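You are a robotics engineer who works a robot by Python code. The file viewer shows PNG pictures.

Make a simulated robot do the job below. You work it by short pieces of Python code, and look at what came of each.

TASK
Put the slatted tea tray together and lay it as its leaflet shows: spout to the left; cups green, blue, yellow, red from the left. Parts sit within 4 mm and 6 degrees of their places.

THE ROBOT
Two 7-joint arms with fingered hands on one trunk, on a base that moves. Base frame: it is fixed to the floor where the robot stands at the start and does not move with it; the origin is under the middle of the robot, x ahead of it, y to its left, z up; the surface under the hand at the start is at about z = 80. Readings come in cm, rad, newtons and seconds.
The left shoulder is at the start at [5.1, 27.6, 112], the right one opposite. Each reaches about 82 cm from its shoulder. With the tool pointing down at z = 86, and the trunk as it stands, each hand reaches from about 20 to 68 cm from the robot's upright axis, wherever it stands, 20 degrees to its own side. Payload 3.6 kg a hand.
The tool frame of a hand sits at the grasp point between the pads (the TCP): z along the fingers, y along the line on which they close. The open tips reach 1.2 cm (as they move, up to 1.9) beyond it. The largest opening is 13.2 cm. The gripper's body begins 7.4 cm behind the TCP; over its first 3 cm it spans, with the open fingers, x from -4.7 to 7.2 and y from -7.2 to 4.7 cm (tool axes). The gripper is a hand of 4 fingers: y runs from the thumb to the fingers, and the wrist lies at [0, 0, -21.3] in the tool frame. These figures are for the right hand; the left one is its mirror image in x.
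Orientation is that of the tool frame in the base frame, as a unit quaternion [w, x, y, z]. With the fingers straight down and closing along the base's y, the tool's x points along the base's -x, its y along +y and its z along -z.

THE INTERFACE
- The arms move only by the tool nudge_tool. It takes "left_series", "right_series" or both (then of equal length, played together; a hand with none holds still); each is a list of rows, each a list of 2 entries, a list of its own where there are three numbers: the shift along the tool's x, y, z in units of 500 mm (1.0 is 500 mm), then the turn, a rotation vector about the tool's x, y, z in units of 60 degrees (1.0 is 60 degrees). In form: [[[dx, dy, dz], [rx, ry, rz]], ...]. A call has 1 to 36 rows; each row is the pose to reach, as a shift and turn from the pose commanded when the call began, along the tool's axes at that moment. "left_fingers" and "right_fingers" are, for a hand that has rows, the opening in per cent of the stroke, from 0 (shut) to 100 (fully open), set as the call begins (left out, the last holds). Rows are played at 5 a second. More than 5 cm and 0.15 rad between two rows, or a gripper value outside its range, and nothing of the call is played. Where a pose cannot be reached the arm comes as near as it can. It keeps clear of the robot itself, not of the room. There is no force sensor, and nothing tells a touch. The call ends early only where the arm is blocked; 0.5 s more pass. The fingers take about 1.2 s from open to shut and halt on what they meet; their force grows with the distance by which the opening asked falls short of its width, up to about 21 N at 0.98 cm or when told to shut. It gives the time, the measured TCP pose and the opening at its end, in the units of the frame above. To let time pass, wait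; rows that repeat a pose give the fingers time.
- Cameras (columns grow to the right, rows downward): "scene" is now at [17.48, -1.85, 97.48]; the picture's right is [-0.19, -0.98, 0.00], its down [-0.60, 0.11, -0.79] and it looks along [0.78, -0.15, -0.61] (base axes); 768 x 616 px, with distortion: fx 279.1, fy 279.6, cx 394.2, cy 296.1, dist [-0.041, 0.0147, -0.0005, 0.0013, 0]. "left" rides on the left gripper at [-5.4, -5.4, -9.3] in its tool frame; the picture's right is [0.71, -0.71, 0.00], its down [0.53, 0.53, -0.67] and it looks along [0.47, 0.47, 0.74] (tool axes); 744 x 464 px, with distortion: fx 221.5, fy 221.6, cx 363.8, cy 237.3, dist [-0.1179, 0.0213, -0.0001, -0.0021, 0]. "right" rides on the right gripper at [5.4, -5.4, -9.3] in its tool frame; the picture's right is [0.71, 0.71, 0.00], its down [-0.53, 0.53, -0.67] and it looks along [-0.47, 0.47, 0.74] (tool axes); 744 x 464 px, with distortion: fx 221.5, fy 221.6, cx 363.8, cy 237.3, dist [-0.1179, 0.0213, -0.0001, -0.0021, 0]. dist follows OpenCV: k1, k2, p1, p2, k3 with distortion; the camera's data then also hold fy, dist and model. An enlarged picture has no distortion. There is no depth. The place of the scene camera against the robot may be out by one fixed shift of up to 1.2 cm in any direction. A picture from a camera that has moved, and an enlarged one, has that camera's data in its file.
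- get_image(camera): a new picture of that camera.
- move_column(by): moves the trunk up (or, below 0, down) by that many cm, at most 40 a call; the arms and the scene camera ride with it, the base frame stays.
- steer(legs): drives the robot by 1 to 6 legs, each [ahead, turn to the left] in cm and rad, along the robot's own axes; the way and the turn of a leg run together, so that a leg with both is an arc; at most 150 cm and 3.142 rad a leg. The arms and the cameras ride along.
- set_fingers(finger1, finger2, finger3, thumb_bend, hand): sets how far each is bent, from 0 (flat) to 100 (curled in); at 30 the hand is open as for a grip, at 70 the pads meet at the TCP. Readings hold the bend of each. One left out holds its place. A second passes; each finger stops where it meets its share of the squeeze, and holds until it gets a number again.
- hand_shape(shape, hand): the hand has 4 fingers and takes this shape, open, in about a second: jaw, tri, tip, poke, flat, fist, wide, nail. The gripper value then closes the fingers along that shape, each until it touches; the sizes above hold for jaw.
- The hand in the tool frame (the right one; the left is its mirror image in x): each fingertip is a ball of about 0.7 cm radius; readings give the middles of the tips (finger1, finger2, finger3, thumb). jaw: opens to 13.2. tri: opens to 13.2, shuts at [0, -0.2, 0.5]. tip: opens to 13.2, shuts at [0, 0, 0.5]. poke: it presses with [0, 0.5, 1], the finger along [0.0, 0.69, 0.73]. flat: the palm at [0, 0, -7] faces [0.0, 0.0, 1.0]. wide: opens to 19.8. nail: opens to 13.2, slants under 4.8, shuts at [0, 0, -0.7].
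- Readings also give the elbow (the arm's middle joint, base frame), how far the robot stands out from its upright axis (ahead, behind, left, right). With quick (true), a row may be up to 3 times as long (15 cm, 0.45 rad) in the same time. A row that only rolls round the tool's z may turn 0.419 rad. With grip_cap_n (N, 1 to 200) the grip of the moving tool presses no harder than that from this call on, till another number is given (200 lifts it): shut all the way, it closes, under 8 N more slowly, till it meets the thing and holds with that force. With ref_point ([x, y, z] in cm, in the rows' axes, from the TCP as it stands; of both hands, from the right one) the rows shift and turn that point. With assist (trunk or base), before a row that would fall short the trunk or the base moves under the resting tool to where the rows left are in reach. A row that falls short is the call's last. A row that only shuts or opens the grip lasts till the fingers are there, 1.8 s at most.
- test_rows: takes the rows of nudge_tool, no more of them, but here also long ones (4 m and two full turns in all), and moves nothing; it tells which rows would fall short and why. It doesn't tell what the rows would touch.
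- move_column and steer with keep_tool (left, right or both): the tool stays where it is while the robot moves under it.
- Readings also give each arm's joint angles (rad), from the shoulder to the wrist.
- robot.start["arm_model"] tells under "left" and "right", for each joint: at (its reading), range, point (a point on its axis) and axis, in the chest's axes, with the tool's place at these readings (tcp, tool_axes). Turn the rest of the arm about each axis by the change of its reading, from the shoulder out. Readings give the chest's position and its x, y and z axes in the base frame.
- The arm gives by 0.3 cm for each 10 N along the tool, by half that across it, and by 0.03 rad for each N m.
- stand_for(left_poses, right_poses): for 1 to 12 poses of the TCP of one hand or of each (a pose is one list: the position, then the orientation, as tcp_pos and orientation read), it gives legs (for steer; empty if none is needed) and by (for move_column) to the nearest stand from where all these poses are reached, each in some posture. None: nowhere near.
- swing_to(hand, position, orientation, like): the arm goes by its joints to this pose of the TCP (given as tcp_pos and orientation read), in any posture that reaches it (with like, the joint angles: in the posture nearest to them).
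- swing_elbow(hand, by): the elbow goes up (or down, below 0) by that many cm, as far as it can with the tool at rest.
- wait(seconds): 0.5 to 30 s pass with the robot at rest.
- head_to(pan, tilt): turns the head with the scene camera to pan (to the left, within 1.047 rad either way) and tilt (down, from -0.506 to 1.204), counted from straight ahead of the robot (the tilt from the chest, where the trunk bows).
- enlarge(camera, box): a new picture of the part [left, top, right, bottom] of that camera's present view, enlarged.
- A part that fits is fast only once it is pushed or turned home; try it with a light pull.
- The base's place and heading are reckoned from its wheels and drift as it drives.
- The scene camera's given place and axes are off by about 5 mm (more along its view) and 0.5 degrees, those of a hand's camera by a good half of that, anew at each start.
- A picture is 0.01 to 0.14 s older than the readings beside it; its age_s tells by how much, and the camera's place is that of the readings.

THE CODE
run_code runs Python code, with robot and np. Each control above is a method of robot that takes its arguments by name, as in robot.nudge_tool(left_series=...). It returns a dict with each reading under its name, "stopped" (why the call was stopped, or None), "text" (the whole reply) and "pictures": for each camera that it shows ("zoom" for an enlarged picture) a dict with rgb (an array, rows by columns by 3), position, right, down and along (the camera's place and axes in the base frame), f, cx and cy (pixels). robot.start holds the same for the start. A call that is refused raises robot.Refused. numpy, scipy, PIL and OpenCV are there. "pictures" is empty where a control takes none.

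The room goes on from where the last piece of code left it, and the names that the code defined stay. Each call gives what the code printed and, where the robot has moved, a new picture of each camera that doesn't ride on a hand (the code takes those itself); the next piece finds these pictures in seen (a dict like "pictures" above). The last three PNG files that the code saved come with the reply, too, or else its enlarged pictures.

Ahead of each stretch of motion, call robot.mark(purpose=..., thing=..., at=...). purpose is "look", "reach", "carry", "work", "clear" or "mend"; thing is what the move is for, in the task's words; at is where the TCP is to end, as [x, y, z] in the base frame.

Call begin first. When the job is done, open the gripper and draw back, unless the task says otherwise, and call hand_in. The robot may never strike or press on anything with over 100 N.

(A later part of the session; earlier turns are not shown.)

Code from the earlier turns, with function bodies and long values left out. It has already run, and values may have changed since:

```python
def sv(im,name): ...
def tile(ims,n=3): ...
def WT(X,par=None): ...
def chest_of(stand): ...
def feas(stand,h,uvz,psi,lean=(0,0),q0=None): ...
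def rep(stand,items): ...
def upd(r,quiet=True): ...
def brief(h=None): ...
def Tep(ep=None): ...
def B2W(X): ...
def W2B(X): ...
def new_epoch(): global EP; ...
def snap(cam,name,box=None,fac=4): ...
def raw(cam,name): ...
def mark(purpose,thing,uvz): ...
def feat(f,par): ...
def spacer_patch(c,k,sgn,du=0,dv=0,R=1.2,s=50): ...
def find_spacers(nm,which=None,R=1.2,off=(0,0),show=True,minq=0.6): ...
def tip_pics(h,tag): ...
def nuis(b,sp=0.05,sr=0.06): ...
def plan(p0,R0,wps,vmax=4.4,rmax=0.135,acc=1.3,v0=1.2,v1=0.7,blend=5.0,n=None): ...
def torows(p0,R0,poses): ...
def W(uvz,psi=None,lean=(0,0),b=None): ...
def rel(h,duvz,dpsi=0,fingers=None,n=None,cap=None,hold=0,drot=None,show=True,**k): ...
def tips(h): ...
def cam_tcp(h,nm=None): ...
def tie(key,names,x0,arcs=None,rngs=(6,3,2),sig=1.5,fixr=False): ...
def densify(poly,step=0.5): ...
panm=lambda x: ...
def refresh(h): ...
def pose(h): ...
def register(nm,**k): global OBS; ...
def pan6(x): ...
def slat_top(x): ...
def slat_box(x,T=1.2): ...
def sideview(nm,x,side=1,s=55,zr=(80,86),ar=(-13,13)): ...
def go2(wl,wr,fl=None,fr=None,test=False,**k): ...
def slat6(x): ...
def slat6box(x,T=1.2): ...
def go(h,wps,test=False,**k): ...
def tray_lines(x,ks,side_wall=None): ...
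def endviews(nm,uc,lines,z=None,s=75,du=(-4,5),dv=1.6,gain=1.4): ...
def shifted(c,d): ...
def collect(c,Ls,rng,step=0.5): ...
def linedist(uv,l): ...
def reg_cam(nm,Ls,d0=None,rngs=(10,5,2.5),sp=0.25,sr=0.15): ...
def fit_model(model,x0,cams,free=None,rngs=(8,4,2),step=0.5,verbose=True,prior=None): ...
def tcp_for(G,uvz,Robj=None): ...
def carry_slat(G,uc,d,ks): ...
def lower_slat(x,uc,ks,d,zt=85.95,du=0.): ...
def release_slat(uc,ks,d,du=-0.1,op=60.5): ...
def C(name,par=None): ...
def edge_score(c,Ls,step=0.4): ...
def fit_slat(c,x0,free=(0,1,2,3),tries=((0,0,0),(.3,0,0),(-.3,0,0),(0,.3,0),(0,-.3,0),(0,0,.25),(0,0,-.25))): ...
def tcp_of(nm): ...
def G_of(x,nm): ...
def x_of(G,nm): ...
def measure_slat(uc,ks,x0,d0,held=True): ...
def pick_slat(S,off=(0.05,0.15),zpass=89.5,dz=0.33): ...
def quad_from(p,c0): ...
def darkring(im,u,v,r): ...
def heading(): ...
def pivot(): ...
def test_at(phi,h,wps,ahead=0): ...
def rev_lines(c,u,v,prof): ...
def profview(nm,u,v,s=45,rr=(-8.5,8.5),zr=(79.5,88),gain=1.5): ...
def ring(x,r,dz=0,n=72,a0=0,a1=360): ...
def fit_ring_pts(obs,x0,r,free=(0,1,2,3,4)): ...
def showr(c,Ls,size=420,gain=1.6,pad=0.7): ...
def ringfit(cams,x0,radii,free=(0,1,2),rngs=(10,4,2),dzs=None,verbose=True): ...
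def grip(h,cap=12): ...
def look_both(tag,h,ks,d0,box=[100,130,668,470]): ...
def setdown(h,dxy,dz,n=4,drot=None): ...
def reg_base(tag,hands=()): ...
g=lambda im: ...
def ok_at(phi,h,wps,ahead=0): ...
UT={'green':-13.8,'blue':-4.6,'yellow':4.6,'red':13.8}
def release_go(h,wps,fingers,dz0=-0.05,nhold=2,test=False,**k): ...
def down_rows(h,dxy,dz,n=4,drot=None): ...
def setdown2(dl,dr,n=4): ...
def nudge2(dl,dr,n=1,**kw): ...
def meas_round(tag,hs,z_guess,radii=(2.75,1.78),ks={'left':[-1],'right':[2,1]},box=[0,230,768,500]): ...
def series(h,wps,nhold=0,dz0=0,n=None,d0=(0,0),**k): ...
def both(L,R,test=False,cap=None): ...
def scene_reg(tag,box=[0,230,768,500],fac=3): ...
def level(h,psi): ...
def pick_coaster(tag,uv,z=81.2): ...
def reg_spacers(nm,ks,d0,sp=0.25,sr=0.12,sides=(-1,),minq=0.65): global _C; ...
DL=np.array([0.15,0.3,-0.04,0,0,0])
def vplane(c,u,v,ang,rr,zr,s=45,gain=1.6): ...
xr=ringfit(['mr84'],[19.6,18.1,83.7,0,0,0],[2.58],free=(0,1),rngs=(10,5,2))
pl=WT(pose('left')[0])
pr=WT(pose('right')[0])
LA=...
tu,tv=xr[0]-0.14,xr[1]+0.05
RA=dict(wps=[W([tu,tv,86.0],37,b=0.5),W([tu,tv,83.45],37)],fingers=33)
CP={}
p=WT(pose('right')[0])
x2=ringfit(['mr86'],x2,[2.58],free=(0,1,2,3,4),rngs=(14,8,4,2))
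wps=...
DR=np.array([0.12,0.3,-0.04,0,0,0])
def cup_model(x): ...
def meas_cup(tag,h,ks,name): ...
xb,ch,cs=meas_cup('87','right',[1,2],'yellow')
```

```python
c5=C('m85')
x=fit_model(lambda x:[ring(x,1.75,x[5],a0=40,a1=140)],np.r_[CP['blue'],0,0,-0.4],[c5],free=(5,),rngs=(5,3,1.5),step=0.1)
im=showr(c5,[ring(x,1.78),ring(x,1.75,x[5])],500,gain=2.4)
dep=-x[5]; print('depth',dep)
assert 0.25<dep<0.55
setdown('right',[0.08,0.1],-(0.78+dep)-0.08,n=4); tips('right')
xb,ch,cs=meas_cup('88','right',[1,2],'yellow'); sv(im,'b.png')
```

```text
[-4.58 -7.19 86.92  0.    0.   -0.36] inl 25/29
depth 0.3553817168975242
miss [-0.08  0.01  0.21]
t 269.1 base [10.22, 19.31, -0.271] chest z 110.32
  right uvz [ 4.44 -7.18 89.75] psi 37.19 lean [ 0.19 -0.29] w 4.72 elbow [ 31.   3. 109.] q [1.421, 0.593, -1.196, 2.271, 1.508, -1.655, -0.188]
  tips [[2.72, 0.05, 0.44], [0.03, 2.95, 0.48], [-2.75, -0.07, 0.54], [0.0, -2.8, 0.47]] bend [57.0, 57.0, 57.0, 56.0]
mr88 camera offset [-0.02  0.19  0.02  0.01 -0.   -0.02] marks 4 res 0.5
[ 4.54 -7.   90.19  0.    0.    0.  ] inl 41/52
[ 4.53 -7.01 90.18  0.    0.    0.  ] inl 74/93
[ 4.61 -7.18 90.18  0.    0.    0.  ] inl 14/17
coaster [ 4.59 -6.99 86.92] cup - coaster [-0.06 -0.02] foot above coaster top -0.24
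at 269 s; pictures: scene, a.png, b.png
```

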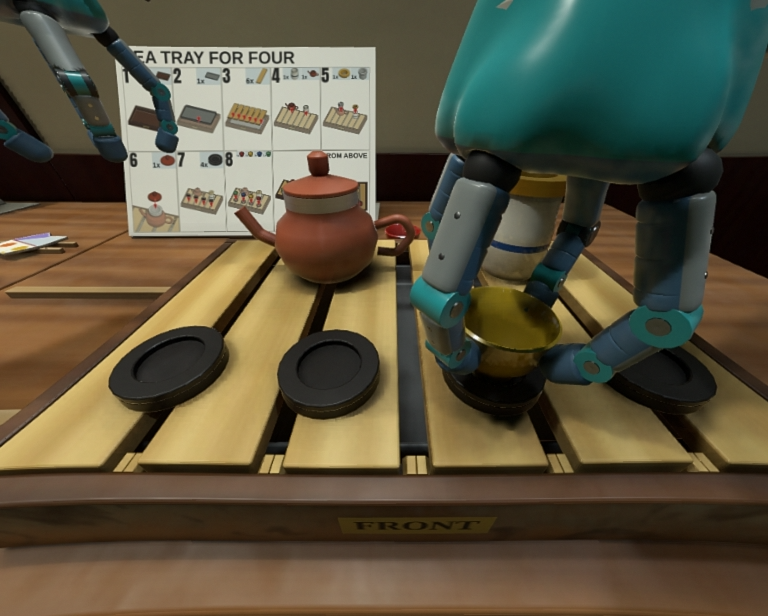

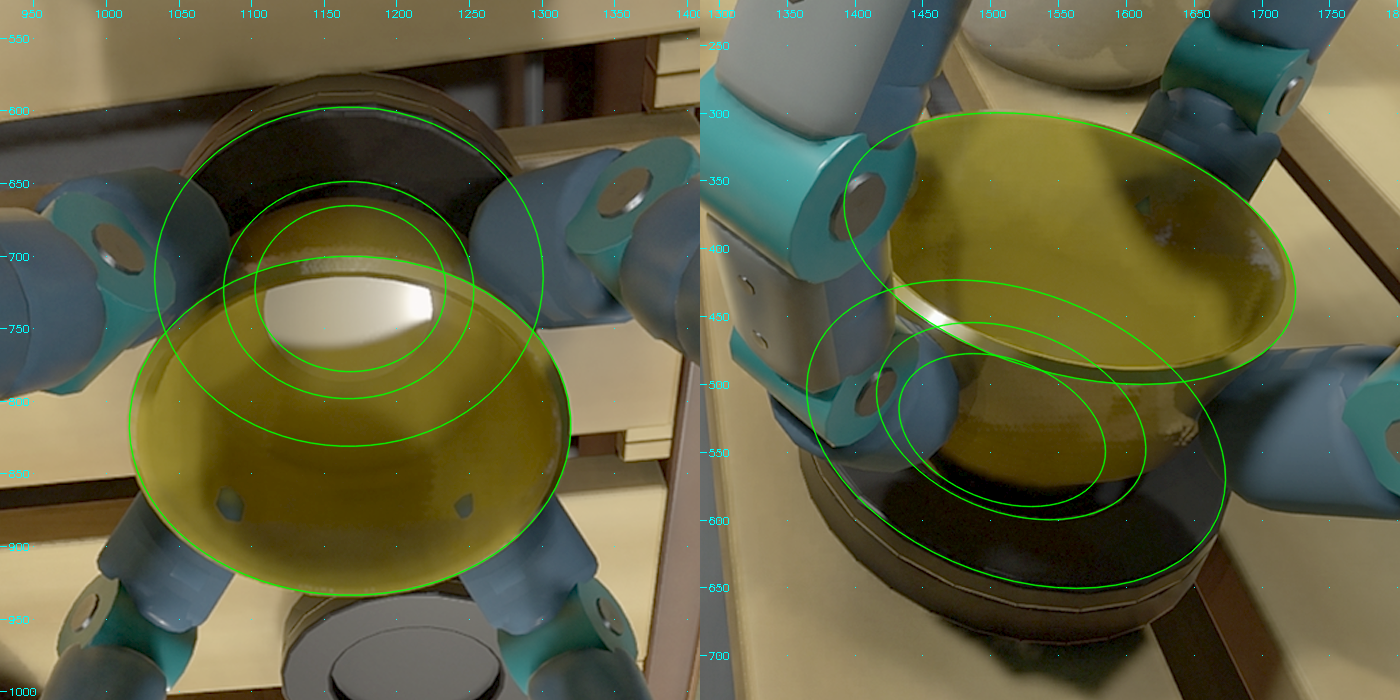

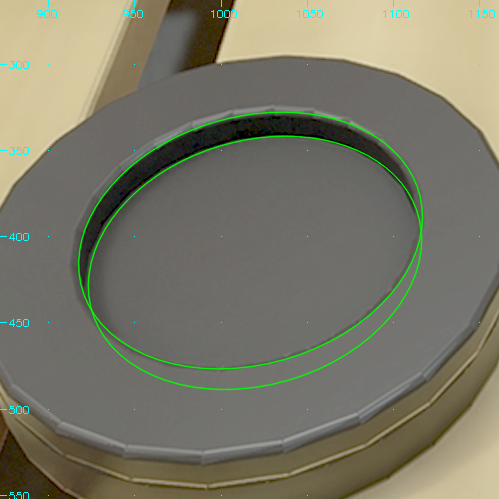

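```python
p=WT(pose('right')[0])
mark('clear','yellow cup',[8.75,20.15,86.8])
wps=[W([p[0],p[1],98.8],37,b=3.5),W([8.6,19.5,99],37,b=5),W([8.75,20.15,86.9],37)]
release_go('right',wps,33,dz0=-0.12,v0=0.8)
cs=scene_reg('89',[0,190,768,500])
def cup_check(cs,name,z=90.1):
    x=ringfit([cs],[CP[name][0],CP[name][1],z,0,0,0],[2.58],free=(0,1),rngs=(10,6,3,1.5))
    xc=fit_model(lambda x:[ring(x,2.75,a0=190,a1=350),ring(x,2.75,-1.05,a0=215,a1=325)],np.r_[CP[name],0,0,0],[cs],free=(0,1),rngs=(5,3,1.5),step=0.15)
    return showr(cs,[ring(x,2.58),ring(xc,2.75),ring(xc,2.75,-1.05)],600,gain=1.8)
im=cup_check(cs,'yellow')
snap('right','mr89',[170,20,570,360],4)
xr=ringfit(['mr89'],[8.85,20.2,83.7,0,0,0],[2.58],free=(0,1),rngs=(20,10,5,2))
sv(tile([im,showr(C('mr89'),[ring(xr,2.58)],600,pad=1.4)],2),'a.png')
```

```text
16 rows; miss [ 0.15 -0.02 -0.12]
t 272.6 base [10.22, 19.31, -0.271] chest z 110.0
  right uvz [ 8.9  20.13 86.78] psi 36.73 lean [-0.19  0.25] w 6.43 elbow [ 32.   3. 109.] q [1.426, 0.613, -1.213, 1.283, 1.484, -1.564, -1.18]
[ 4.62 -6.92 90.1   0.    0.    0.  ] inl 41/45
[ 4.63 -7.05 86.92  0.    0.    0.  ] inl 61/72
[ 8.85 20.27 83.7   0.    0.    0.  ] inl 51/66
at 273 s; pictures: scene, a.png
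```

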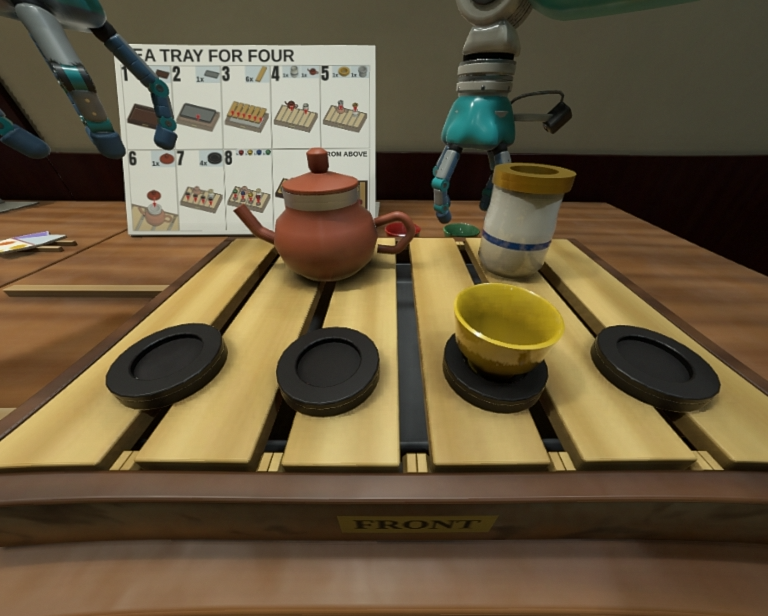

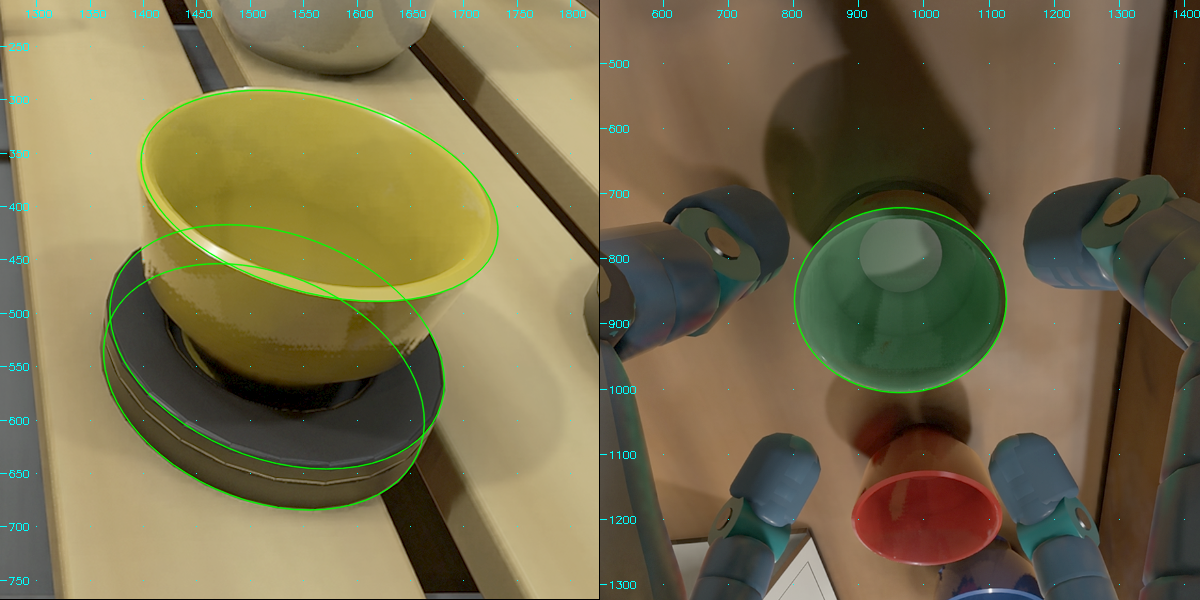

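```python
def pick_cup(h,name,tag,x,aim,psi,pct,z=83.3):
    p=WT(pose(h)[0]); tu,tv=x[0]+aim[0],x[1]+aim[1]; mark('reach',name+' cup',[tu,tv,83.4])
    setdown(h,[tu-p[0],tv-p[1]],z-p[2],n=4,drot=level(h,psi)); tips(h)
    p=WT(pose(h)[0]); e=np.array([tu,tv])-p[:2]
    if np.linalg.norm(e)>0.4: print('off centre',e); return
    rel(h,[e[0]*0.7,e[1]*0.7,0],fingers=pct,n=1,cap=10); tips(h)
    n='m'+h[0]+tag; snap(h,n,[150,20,590,380],4); p=WT(pose(h)[0])
    x2=ringfit([n],[p[0]-aim[0],p[1]-aim[1],83.78,0,0,0],[2.58],free=(0,1,2,3,4),rngs=(14,8,4,2)); print(np.round(x2[:3]-p,2))
    sv(showr(C(n),[ring(x2,2.58)],700,pad=1.2),'a.png'); return x2
x2=pick_cup('right','green','90',xr,(-0.14,0.06),37,21.5)
p=WT(pose('right')[0])
wps=[W([p[0],p[1],100.6],37,b=4),W([2,-4.5,100.8],37,b=4),W([-12.5,-7.2,95.5],37,b=3),W([-13.95,-7.1,90.85],37)]
go('right',wps,test=True,vmax=3.6,acc=0.8,v0=0.6,v1=0.6)
```

```text
miss [ 0.01  0.05 -0.06]
t 273.7 base [10.22, 19.31, -0.271] chest z 110.0
  right uvz [ 8.72 20.38 83.24] psi 36.71 lean [ 0.31 -0.25] w 6.43 elbow [ 32.   2. 107.] q [1.372, 0.583, -1.23, 1.251, 1.438, -1.501, -1.196]
  tips [[3.94, -0.03, 0.45], [0.09, 3.96, 0.62], [-3.91, -0.05, 0.52], [-0.05, -3.9, 0.55]] bend [50.0, 50.0, 51.0, 51.0]
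1 rows; miss [ 0.03  0.02 -0.05]
t 275.0 base [10.22, 19.31, -0.271] chest z 110.0
  right uvz [ 8.75 20.37 83.19] psi 36.80 lean [ 0.32 -0.32] w 4.78 elbow [ 32.   3. 107.] q [1.372, 0.583, -1.23, 1.253, 1.436, -1.499, -1.194]
  tips [[2.96, 0.02, 0.36], [0.0, 2.81, 0.32], [-2.91, -0.02, 0.53], [0.04, -2.77, 0.41]] bend [57.0, 57.0, 57.0, 56.0]
[ 8.87 20.4  83.83  0.33 -0.12  0.  ] inl 55/61
[0.13 0.04 0.64]
22 rows: every row is in reach
at 275 s; pictures: scene, a.png
```

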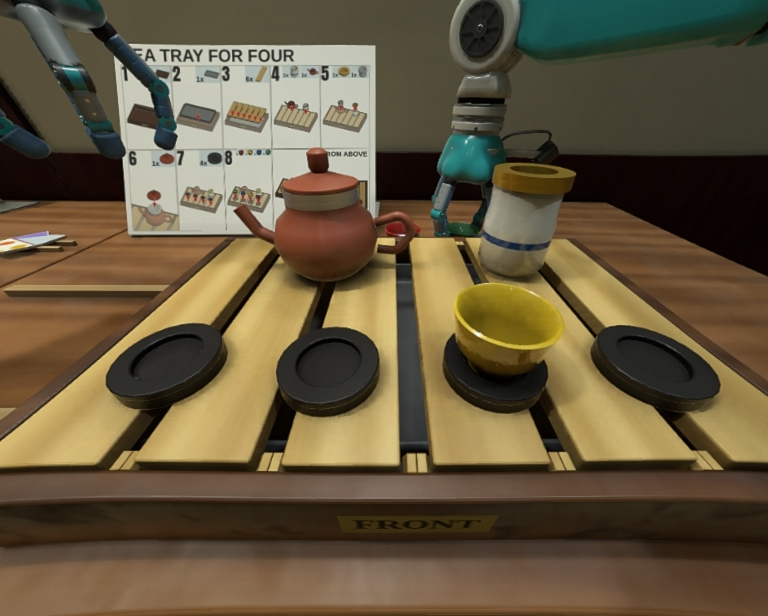

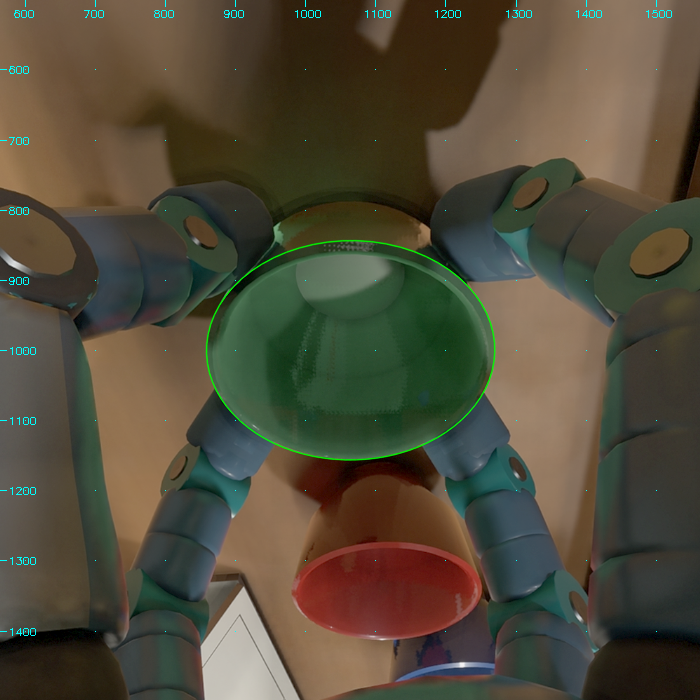

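```python
mark('carry','green cup',[-13.95,-7.1,89.5])
wps=[W([p[0],p[1],99.8],37,b=4),W([2.5,-4.5,99.8],37,b=4),W([-12.7,-7.2,94.5],37,b=3),W([-13.95,-7.15,90.7],37)]
go('right',wps,vmax=3.6,acc=0.8,v0=0.6,v1=0.6); tips('right')
DR=np.array([0.0,0.2,0.0,0,0,0])
xb,ch,cs=meas_cup('91','right',[-2,-1],'green')
```

```text
21 rows; miss [-0.01 -0.28 -0.14]
t 279.7 base [10.22, 19.31, -0.271] chest z 109.95
  right uvz [-13.96  -7.43  90.56] psi 37.08 lean [-0.26  0.3 ] w 4.8 elbow [ 14.   1. 112.] q [1.695, 0.077, -1.265, 1.604, 1.58, -1.573, -0.276]
  tips [[2.77, -0.02, 0.38], [0.0, 2.81, 0.32], [-2.74, 0.07, 0.46], [0.04, -2.77, 0.41]] bend [57.0, 57.0, 57.0, 56.0]
mr91 camera offset [ 0.03  0.21 -0.    0.01 -0.    0.  ] marks 2 res 0.4
[-13.98  -7.17  90.97   0.     0.     0.  ] inl 29/38
[-13.82  -7.26  91.21   0.     0.     0.  ] inl 68/73
[-13.83  -7.25  91.21   0.     0.     0.  ] inl 18/19
coaster [-13.86  -6.86  86.92] cup - coaster [ 0.04 -0.4 ] foot above coaster top 0.79
at 280 s; pictures: scene, a.png
```

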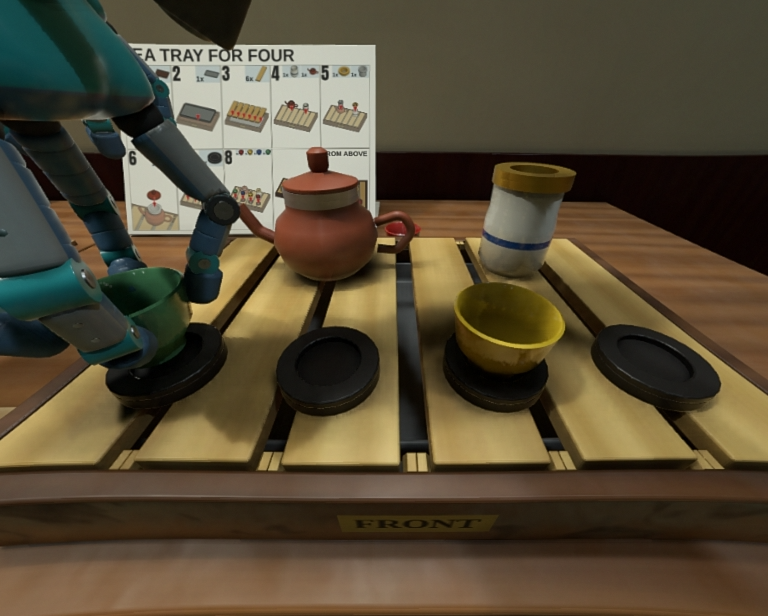

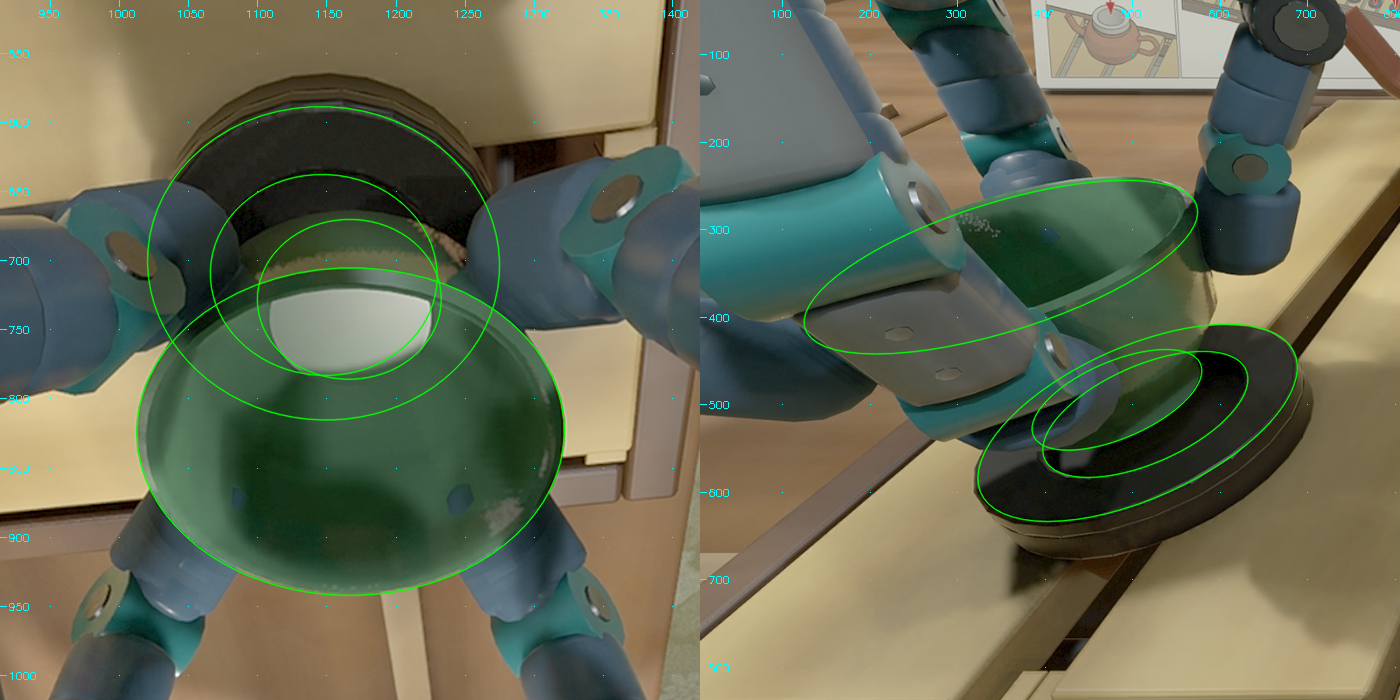

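```python
setdown('right',[0.0,0.28],-1.2,n=4); tips('right')
xb,ch,cs=meas_cup('92','right',[-2,-1],'green')
```

```text
miss [-0.01  0.1   0.24]
t 281.0 base [10.22, 19.31, -0.271] chest z 109.95
  right uvz [-13.97  -7.06  89.59] psi 37.17 lean [-0.34  0.27] w 4.8 elbow [ 14.   0. 112.] q [1.677, 0.075, -1.283, 1.593, 1.562, -1.559, -0.29]
  tips [[2.77, -0.02, 0.38], [0.0, 2.81, 0.32], [-2.74, 0.07, 0.46], [0.04, -2.77, 0.41]] bend [57.0, 57.0, 57.0, 56.0]
mr92 camera offset [-0.01  0.21 -0.01  0.01  0.   -0.  ] marks 2 res 0.1
[-14.01  -6.88  90.01   0.     0.     0.  ] inl 34/37
[-13.83  -6.83  90.27   0.     0.     0.  ] inl 78/85
[-13.69  -6.86  90.27   0.     0.     0.  ] inl 16/18
coaster [-13.86  -6.86  86.92] cup - coaster [0.03 0.03] foot above coaster top -0.15
at 281 s; pictures: scene, a.png
```

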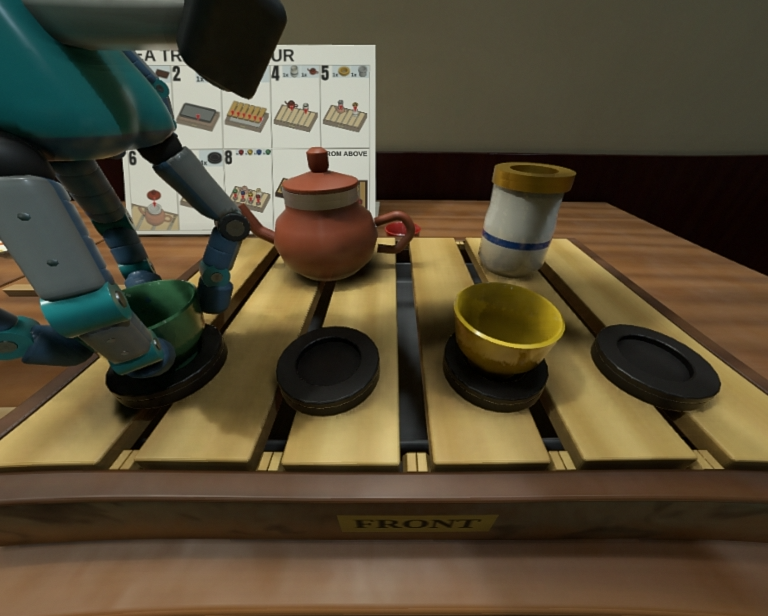

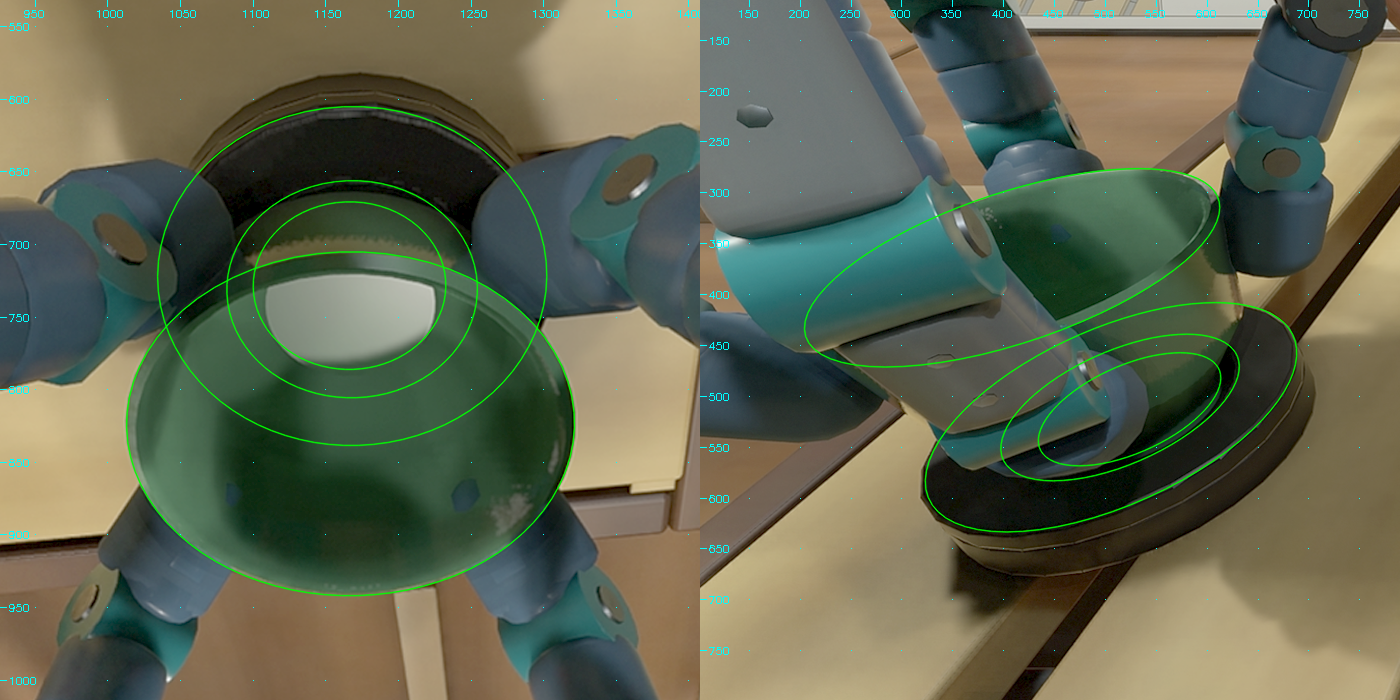

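```python
rel('right',[0,-0.1,-0.15],n=1)
p=WT(pose('right')[0])
mark('clear','green cup',[0.45,20.55,86.9])
wps=[W([p[0],p[1],94.5],37,b=2.5),W([-3,-5.5,99],None,b=4),W([2,6,99.3],None,b=5),W([0.6,20.3,98],52,b=4),W([0.4,20.55,87.0],52)]
release_go('right',wps,33,dz0=-0.03,v0=0.8)
cs=scene_reg('93',[0,190,768,500])
im=cup_check(cs,'green',90.15)
snap('right','mr93',[170,20,570,360],4)
xr=ringfit(['mr93'],[0.55,20.55,83.7,0,0,0],[2.58],free=(0,1),rngs=(20,10,5,2))
sv(tile([im,showr(C('mr93'),[ring(xr,2.58)],600,pad=1.4)],2),'a.png')
```

```text
1 rows; miss [-0.01  0.1   0.07]
t 281.7 base [10.22, 19.31, -0.271] chest z 109.95
  right uvz [-13.97  -7.05  89.51] psi 37.14 lean [-0.25  0.19] w 4.8 elbow [ 14.   0. 111.] q [1.677, 0.073, -1.285, 1.597, 1.56, -1.559, -0.284]
17 rows; miss [ 0.07 -0.24  0.05]
t 286.4 base [10.22, 19.31, -0.271] chest z 109.78
  right uvz [ 0.47 20.31 87.05] psi 51.93 lean [ 0.15 -0.13] w 6.53 elbow [ 24.   3. 109.] q [1.524, 0.37, -1.25, 1.03, 1.497, -1.543, -1.438]
[-13.88  -6.89  90.15   0.     0.     0.  ] inl 41/47
[-13.85  -6.88  86.92   0.     0.     0.  ] inl 38/52
[ 0.39 20.47 83.7   0.    0.    0.  ] inl 43/58
at 286 s; pictures: scene, a.png
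```

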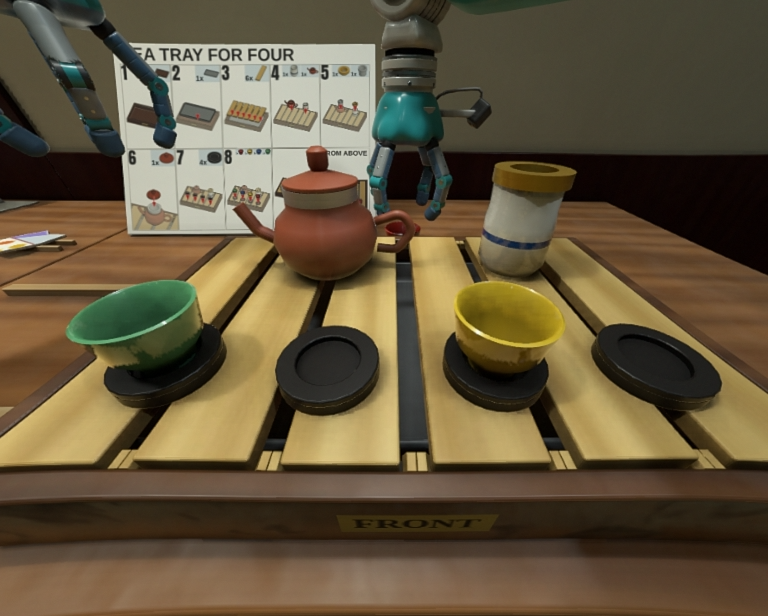

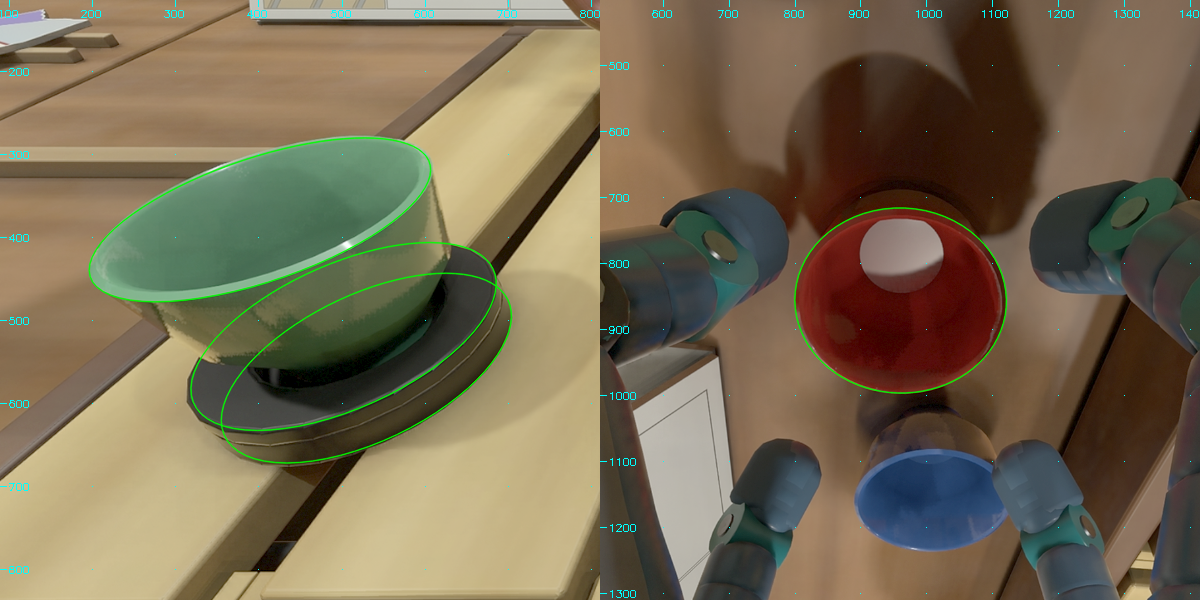

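```python
x2=pick_cup('right','red','94',xr,(-0.14,0.02),52,21.5,z=83.35)
p=WT(pose('right')[0])
for wps in ([W([p[0],p[1],91],52,b=3),W([19,18.5,92.6]),W([23,6,92.6]),W([20,-3,92.4]),W([14.6,-6.8,92.2],45,b=2),W([13.65,-7.2,90.8],45),W([13.65,-7.2,89.6],45)],
            [W([p[0],p[1],99.8],52,b=4),W([13,2,99.8]),W([13.65,-7.0,96],45,b=2),W([13.65,-7.2,90.8],45),W([13.65,-7.2,89.6],45)]):
    go('right',wps,test=True,vmax=3.6,acc=0.8,v0=0.6,v1=0.6)
```

```text
miss [-0.04  0.09 -0.17]
t 287.8 base [10.22, 19.31, -0.271] chest z 109.78
  right uvz [ 0.21 20.58 83.18] psi 51.87 lean [ 0.13 -0.18] w 6.53 elbow [ 23.   3. 107.] q [1.471, 0.326, -1.269, 0.97, 1.457, -1.487, -1.464]
  tips [[3.79, 0.01, 0.52], [-0.01, 3.85, 0.5], [-3.91, 0.05, 0.62], [0.04, -4.04, 0.55]] bend [50.0, 50.0, 50.0, 50.0]
1 rows; miss [0.07 0.04 0.11]
t 289.3 base [10.22, 19.31, -0.271] chest z 109.78
  right uvz [ 0.3  20.56 83.28] psi 51.95 lean [ 0.14 -0.19] w 4.68 elbow [ 23.   3. 107.] q [1.471, 0.33, -1.267, 0.977, 1.457, -1.487, -1.463]
  tips [[2.93, 0.02, 0.46], [0.02, 2.78, 0.38], [-2.83, 0.05, 0.37], [0.1, -2.9, 0.38]] bend [57.0, 58.0, 58.0, 55.0]
[ 0.34 20.51 83.75  1.51  1.3   0.  ] inl 45/54
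[ 0.04 -0.05  0.47]
20 rows: every row is in reach
19 rows: every row is in reach
at 289 s; pictures: scene, a.png
```

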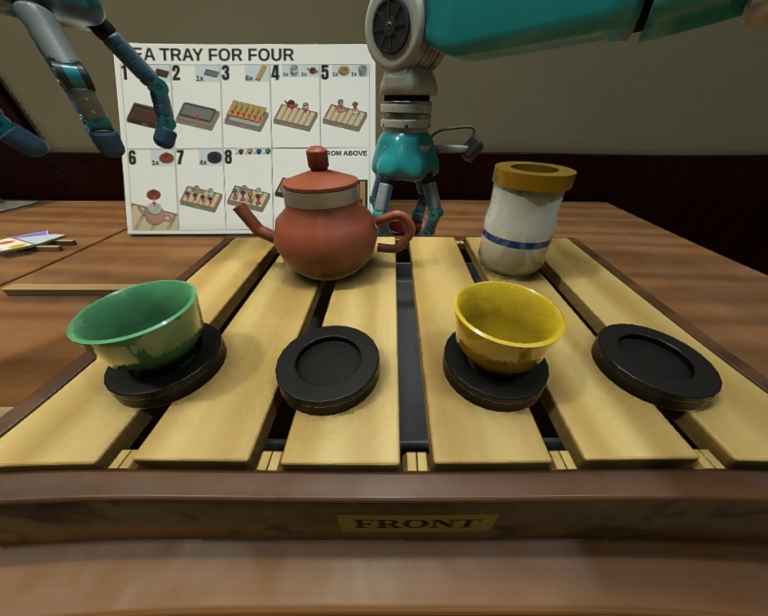

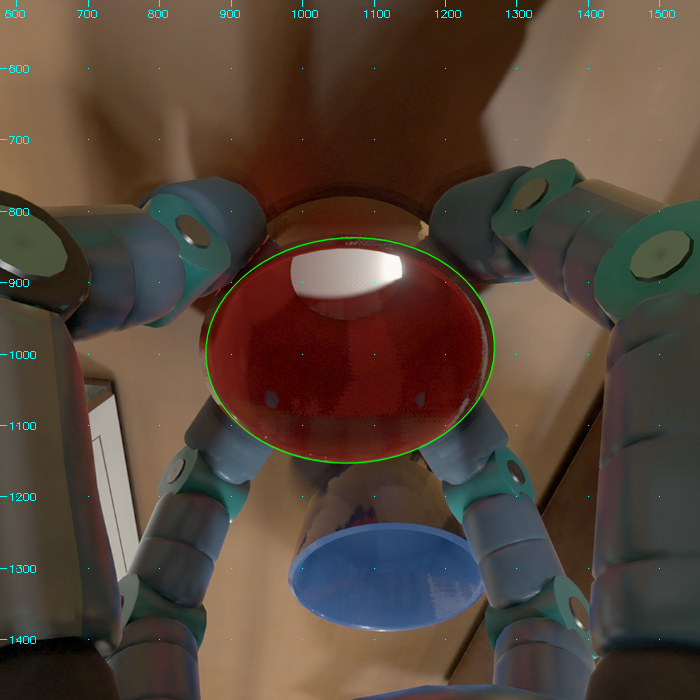

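```python
mark('carry','red cup',[13.65,-7.2,89.65])
RA=dict(wps=[W([p[0],p[1],99.9],52,b=4),W([12.5,1,99.9]),W([13.6,-7.0,96],45,b=2),W([13.65,-7.2,90.85],45)],vmax=3.6,acc=0.8,v0=0.6,v1=0.6)
LA=dict(wps=[W([-17,17.5,95.5],-45),W([-7.2,18.4,93],-45,b=3),W([-6.95,18.4,87.1],-45)],fingers=48,nhold=5)
both(LA,RA); tips('right')
DR=np.array([0.1,0.28,-0.04,0,0,0])
xb,ch,cs=meas_cup('95','right',[2],'red')
snap('left','ml95',[170,20,570,360],4)
xl=ringfit(['ml95'],[-6.95,18.3,83.7,0,0,0],[2.58],free=(0,1),rngs=(20,10,5,2))
sv(showr(C('ml95'),[ring(xl,2.58)],700,pad=1.5),'b.png')
```

```text
19 rows; stopped None miss [-0.13  0.36 -0.01] [-0.08  0.02  0.2 ]
t 293.5 base [10.22, 19.31, -0.271] chest z 109.65
  left uvz [-7.08 18.76 87.09] psi -44.88 lean [0.12 0.04] w 6.29 elbow [-27.  -2. 111.] q [1.607, 0.293, -1.367, 0.965, -1.532, 1.484, -1.464]
  right uvz [13.57 -7.18 91.05] psi 44.99 lean [-0.23  0.47] w 4.68 elbow [ 42.  -0. 111.] q [1.379, 0.937, -1.127, 2.482, 1.62, -1.618, -0.445]
  tips [[2.77, 0.01, 0.47], [0.02, 2.78, 0.38], [-2.83, 0.05, 0.37], [0.1, -2.9, 0.38]] bend [57.0, 58.0, 58.0, 55.0]
mr95 no marks
[13.65 -6.91 91.43  0.    0.    0.  ] inl 38/42
[13.88 -6.86 91.61  0.    0.    0.  ] inl 68/83
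[13.75 -6.97 91.61  0.    0.    0.  ] inl 27/30
coaster [13.79 -7.05 86.92] cup - coaster [0.1 0.2] foot above coaster top 1.19
[-6.88 18.43 83.7   0.    0.    0.  ] inl 36/47
at 294 s; pictures: scene, a.png, b.png
```

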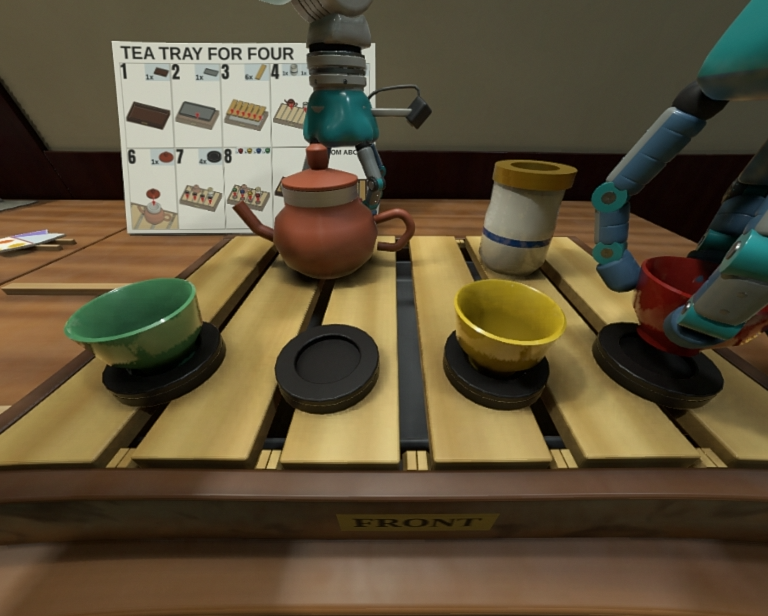

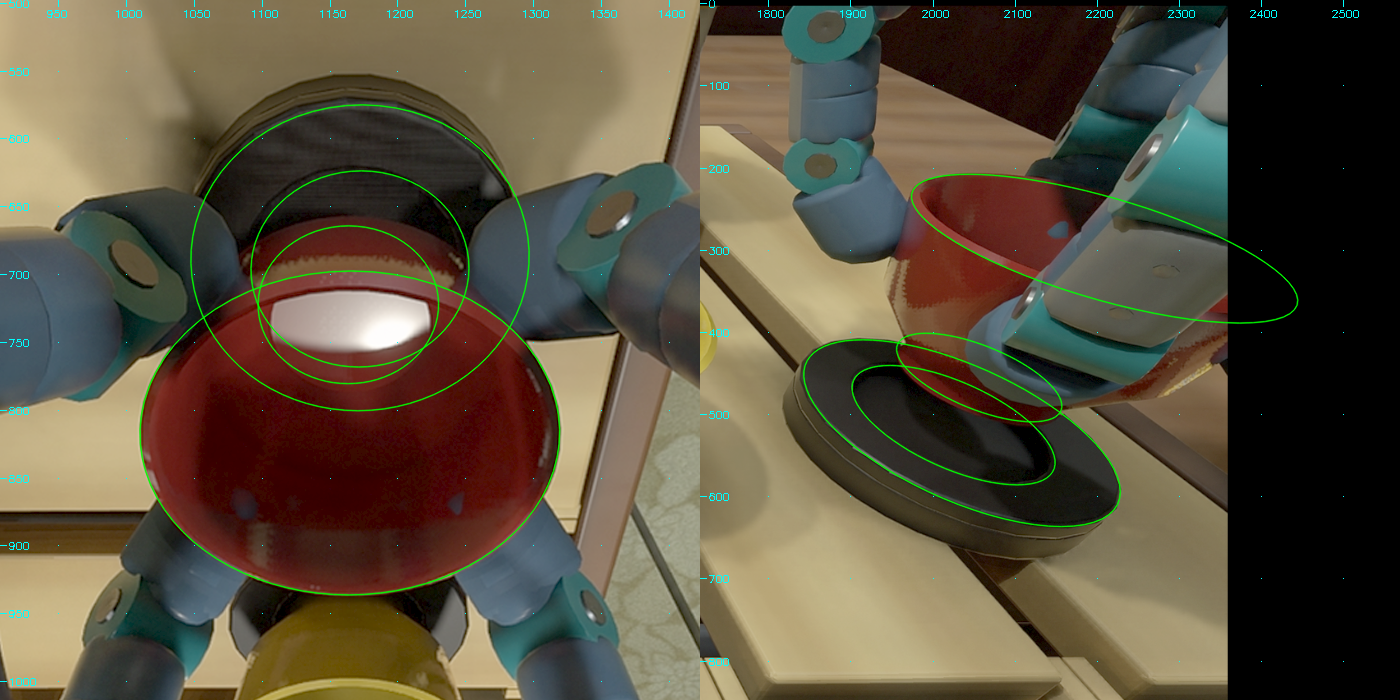

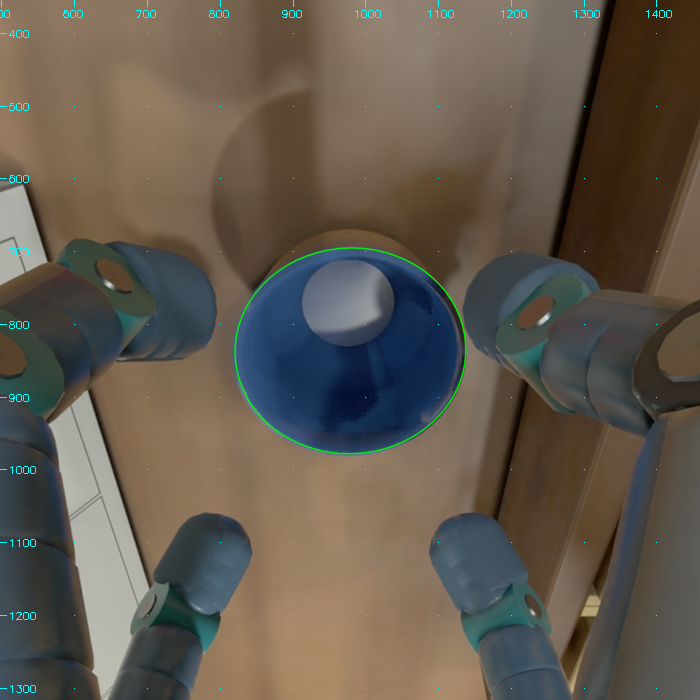

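```python
xc=fit_model(lambda x:[ring(x,2.75,a0=-60,a1=60)],np.r_[CP['red'],0,0,0],[ch],free=(0,1),rngs=(5,3,1.5),step=0.12)
xs=fit_model(lambda x:[ring(x,2.58)],xb,[ch],free=(0,1),rngs=(5,3,1.5),step=0.2)
e=xc[:2]-xs[:2]; print('to coaster',e)
assert np.abs(e).max()<0.3
pl=WT(pose('left')[0])
mark('carry','red cup',[13.55,-7.35,89.6])
setdown2(np.array([-6.87,18.55,83.45])-pl,np.array([-0.06,-0.15,-1.55]),n=4); tips('left'); tips('right')
xb,ch,cs=meas_cup('96','right',[2],'red')
xc=fit_model(lambda x:[ring(x,2.75,a0=-60,a1=60)],np.r_[CP['red'],0,0,0],[ch],free=(0,1),rngs=(5,3,1.5),step=0.12)
snap('left','ml96',[170,20,570,360],4)
xl=ringfit(['ml96'],[-6.88,18.43,83.7,0,0,0],[2.58],free=(0,1),rngs=(14,8,4,2))
sv(showr(C('ml96'),[ring(xl,2.58)],700,pad=1.5),'b.png')
```

```text
[13.86 -6.98 86.92  0.    0.    0.  ] inl 36/37
[13.89 -6.86 91.61  0.    0.    0.  ] inl 59/72
to coaster [-0.031 -0.125]
miss [-0.06  0.04 -0.1 ] [-0.06  0.1   0.06]
t 295.5 base [10.22, 19.31, -0.271] chest z 109.65
  left uvz [-6.93 18.59 83.35] psi -44.89 lean [ 0.11 -0.  ] w 6.29 elbow [-27.  -2. 109.] q [1.553, 0.265, -1.396, 0.944, -1.562, 1.428, -1.468]
  right uvz [13.45 -7.23 89.56] psi 45.00 lean [-0.25  0.33] w 4.74 elbow [ 42.   0. 110.] q [1.347, 0.923, -1.161, 2.482, 1.559, -1.607, -0.442]
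  tips [[-3.74, 0.1, 0.45], [-0.02, 3.84, 0.49], [3.8, 0.04, 0.49], [-0.04, -3.79, 0.52]] bend [51.0, 51.0, 51.0, 51.0]
  tips [[2.77, 0.01, 0.47], [0.0, 2.8, 0.47], [-2.67, 0.03, 0.4], [0.1, -2.9, 0.38]] bend [57.0, 58.0, 58.0, 55.0]
mr96 no marks
[13.4  -6.95 89.94  0.    0.    0.  ] inl 31/35
[13.43 -6.89 89.98  0.    0.    0.  ] inl 54/60
[13.69 -6.71 89.98  0.    0.    0.  ] inl 6/7
coaster [13.79 -7.05 86.92] cup - coaster [-0.35  0.16] foot above coaster top -0.44
[13.79 -6.97 86.92  0.    0.    0.  ] inl 25/31
[-6.79 18.46 83.7   0.    0.    0.  ] inl 50/66
at 296 s; pictures: scene, a.png, b.png
```

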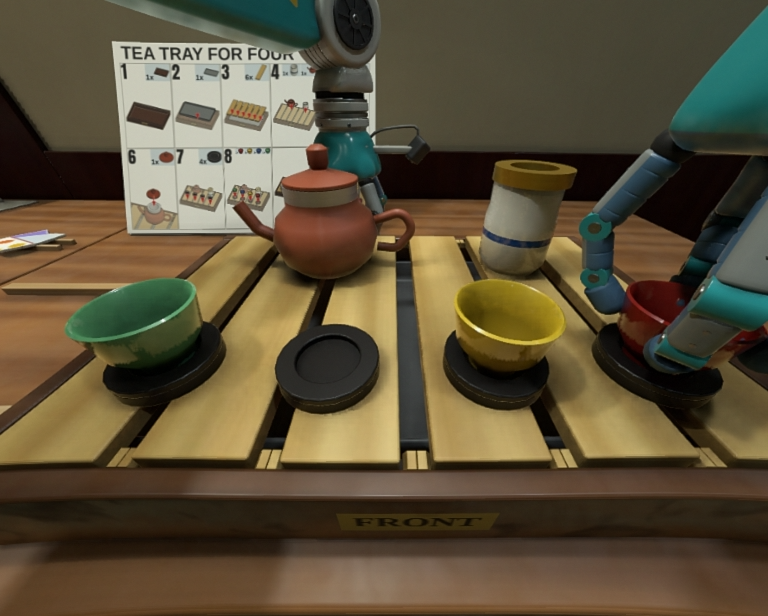

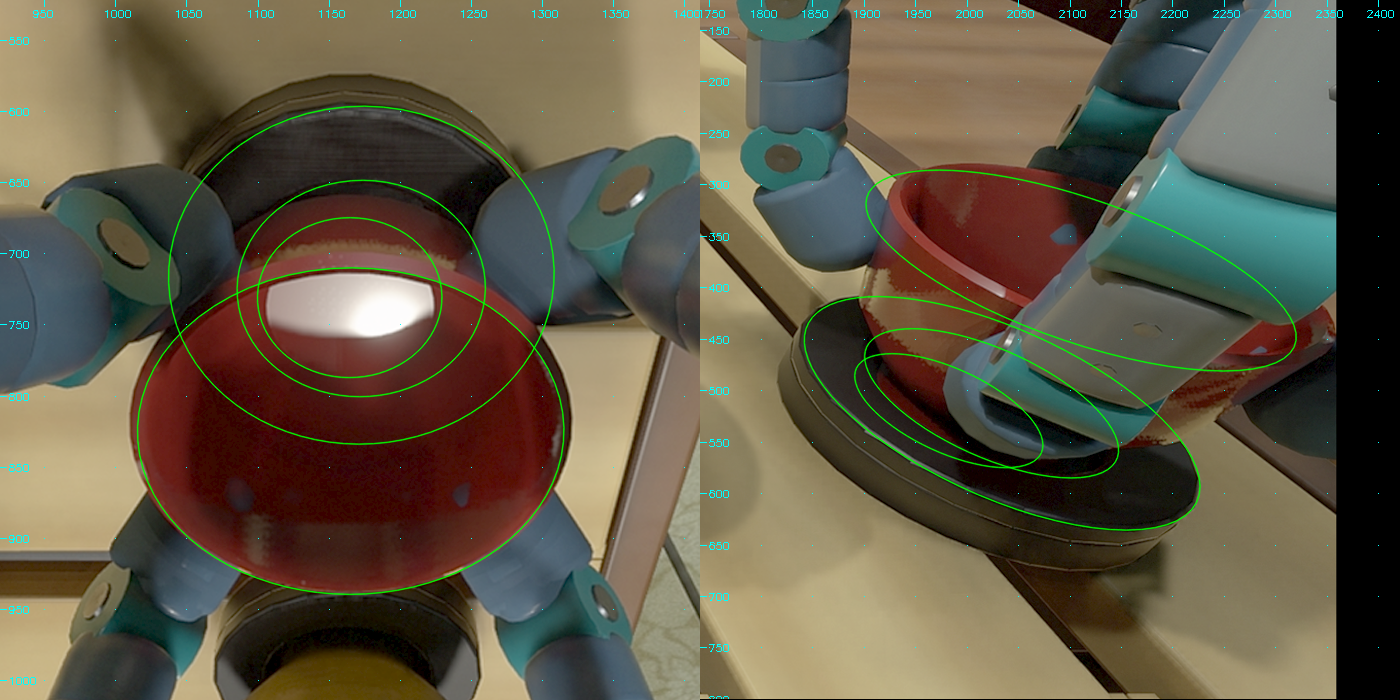

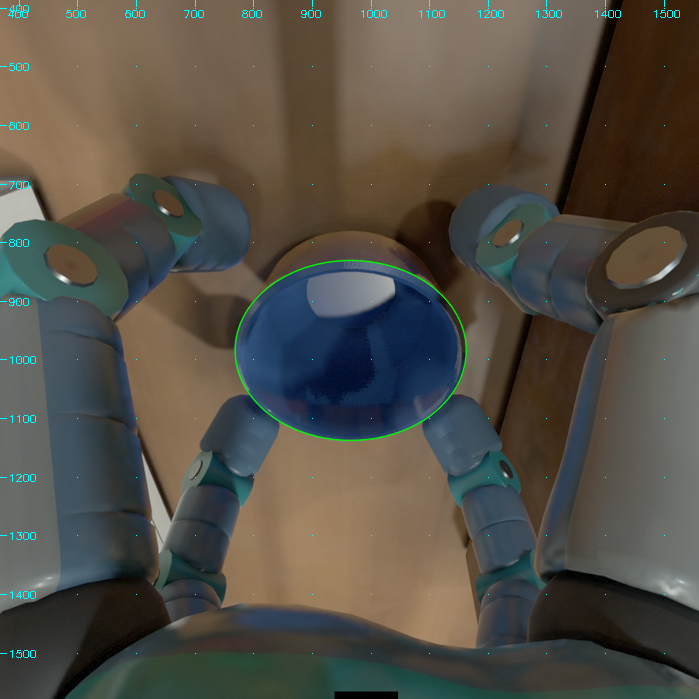

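```python
xb=ringfit([ch,cs],[13.78,-6.92,90.15,0,0,0],[2.58],free=(0,1,2),rngs=(5,3,1.5))
L=[ring(xb,2.58),ring(xb,1.38,-3.5),ring(np.r_[CP['red'],0,0,0],1.78)]
sv(tile([showr(ch,L,600,gain=1.8),showr(cs,L,600,gain=1.8)],2),'a.png')
```

```text
[13.71 -6.91 90.15  0.    0.    0.  ] inl 56/61
at 296 s; pictures: a.png
```

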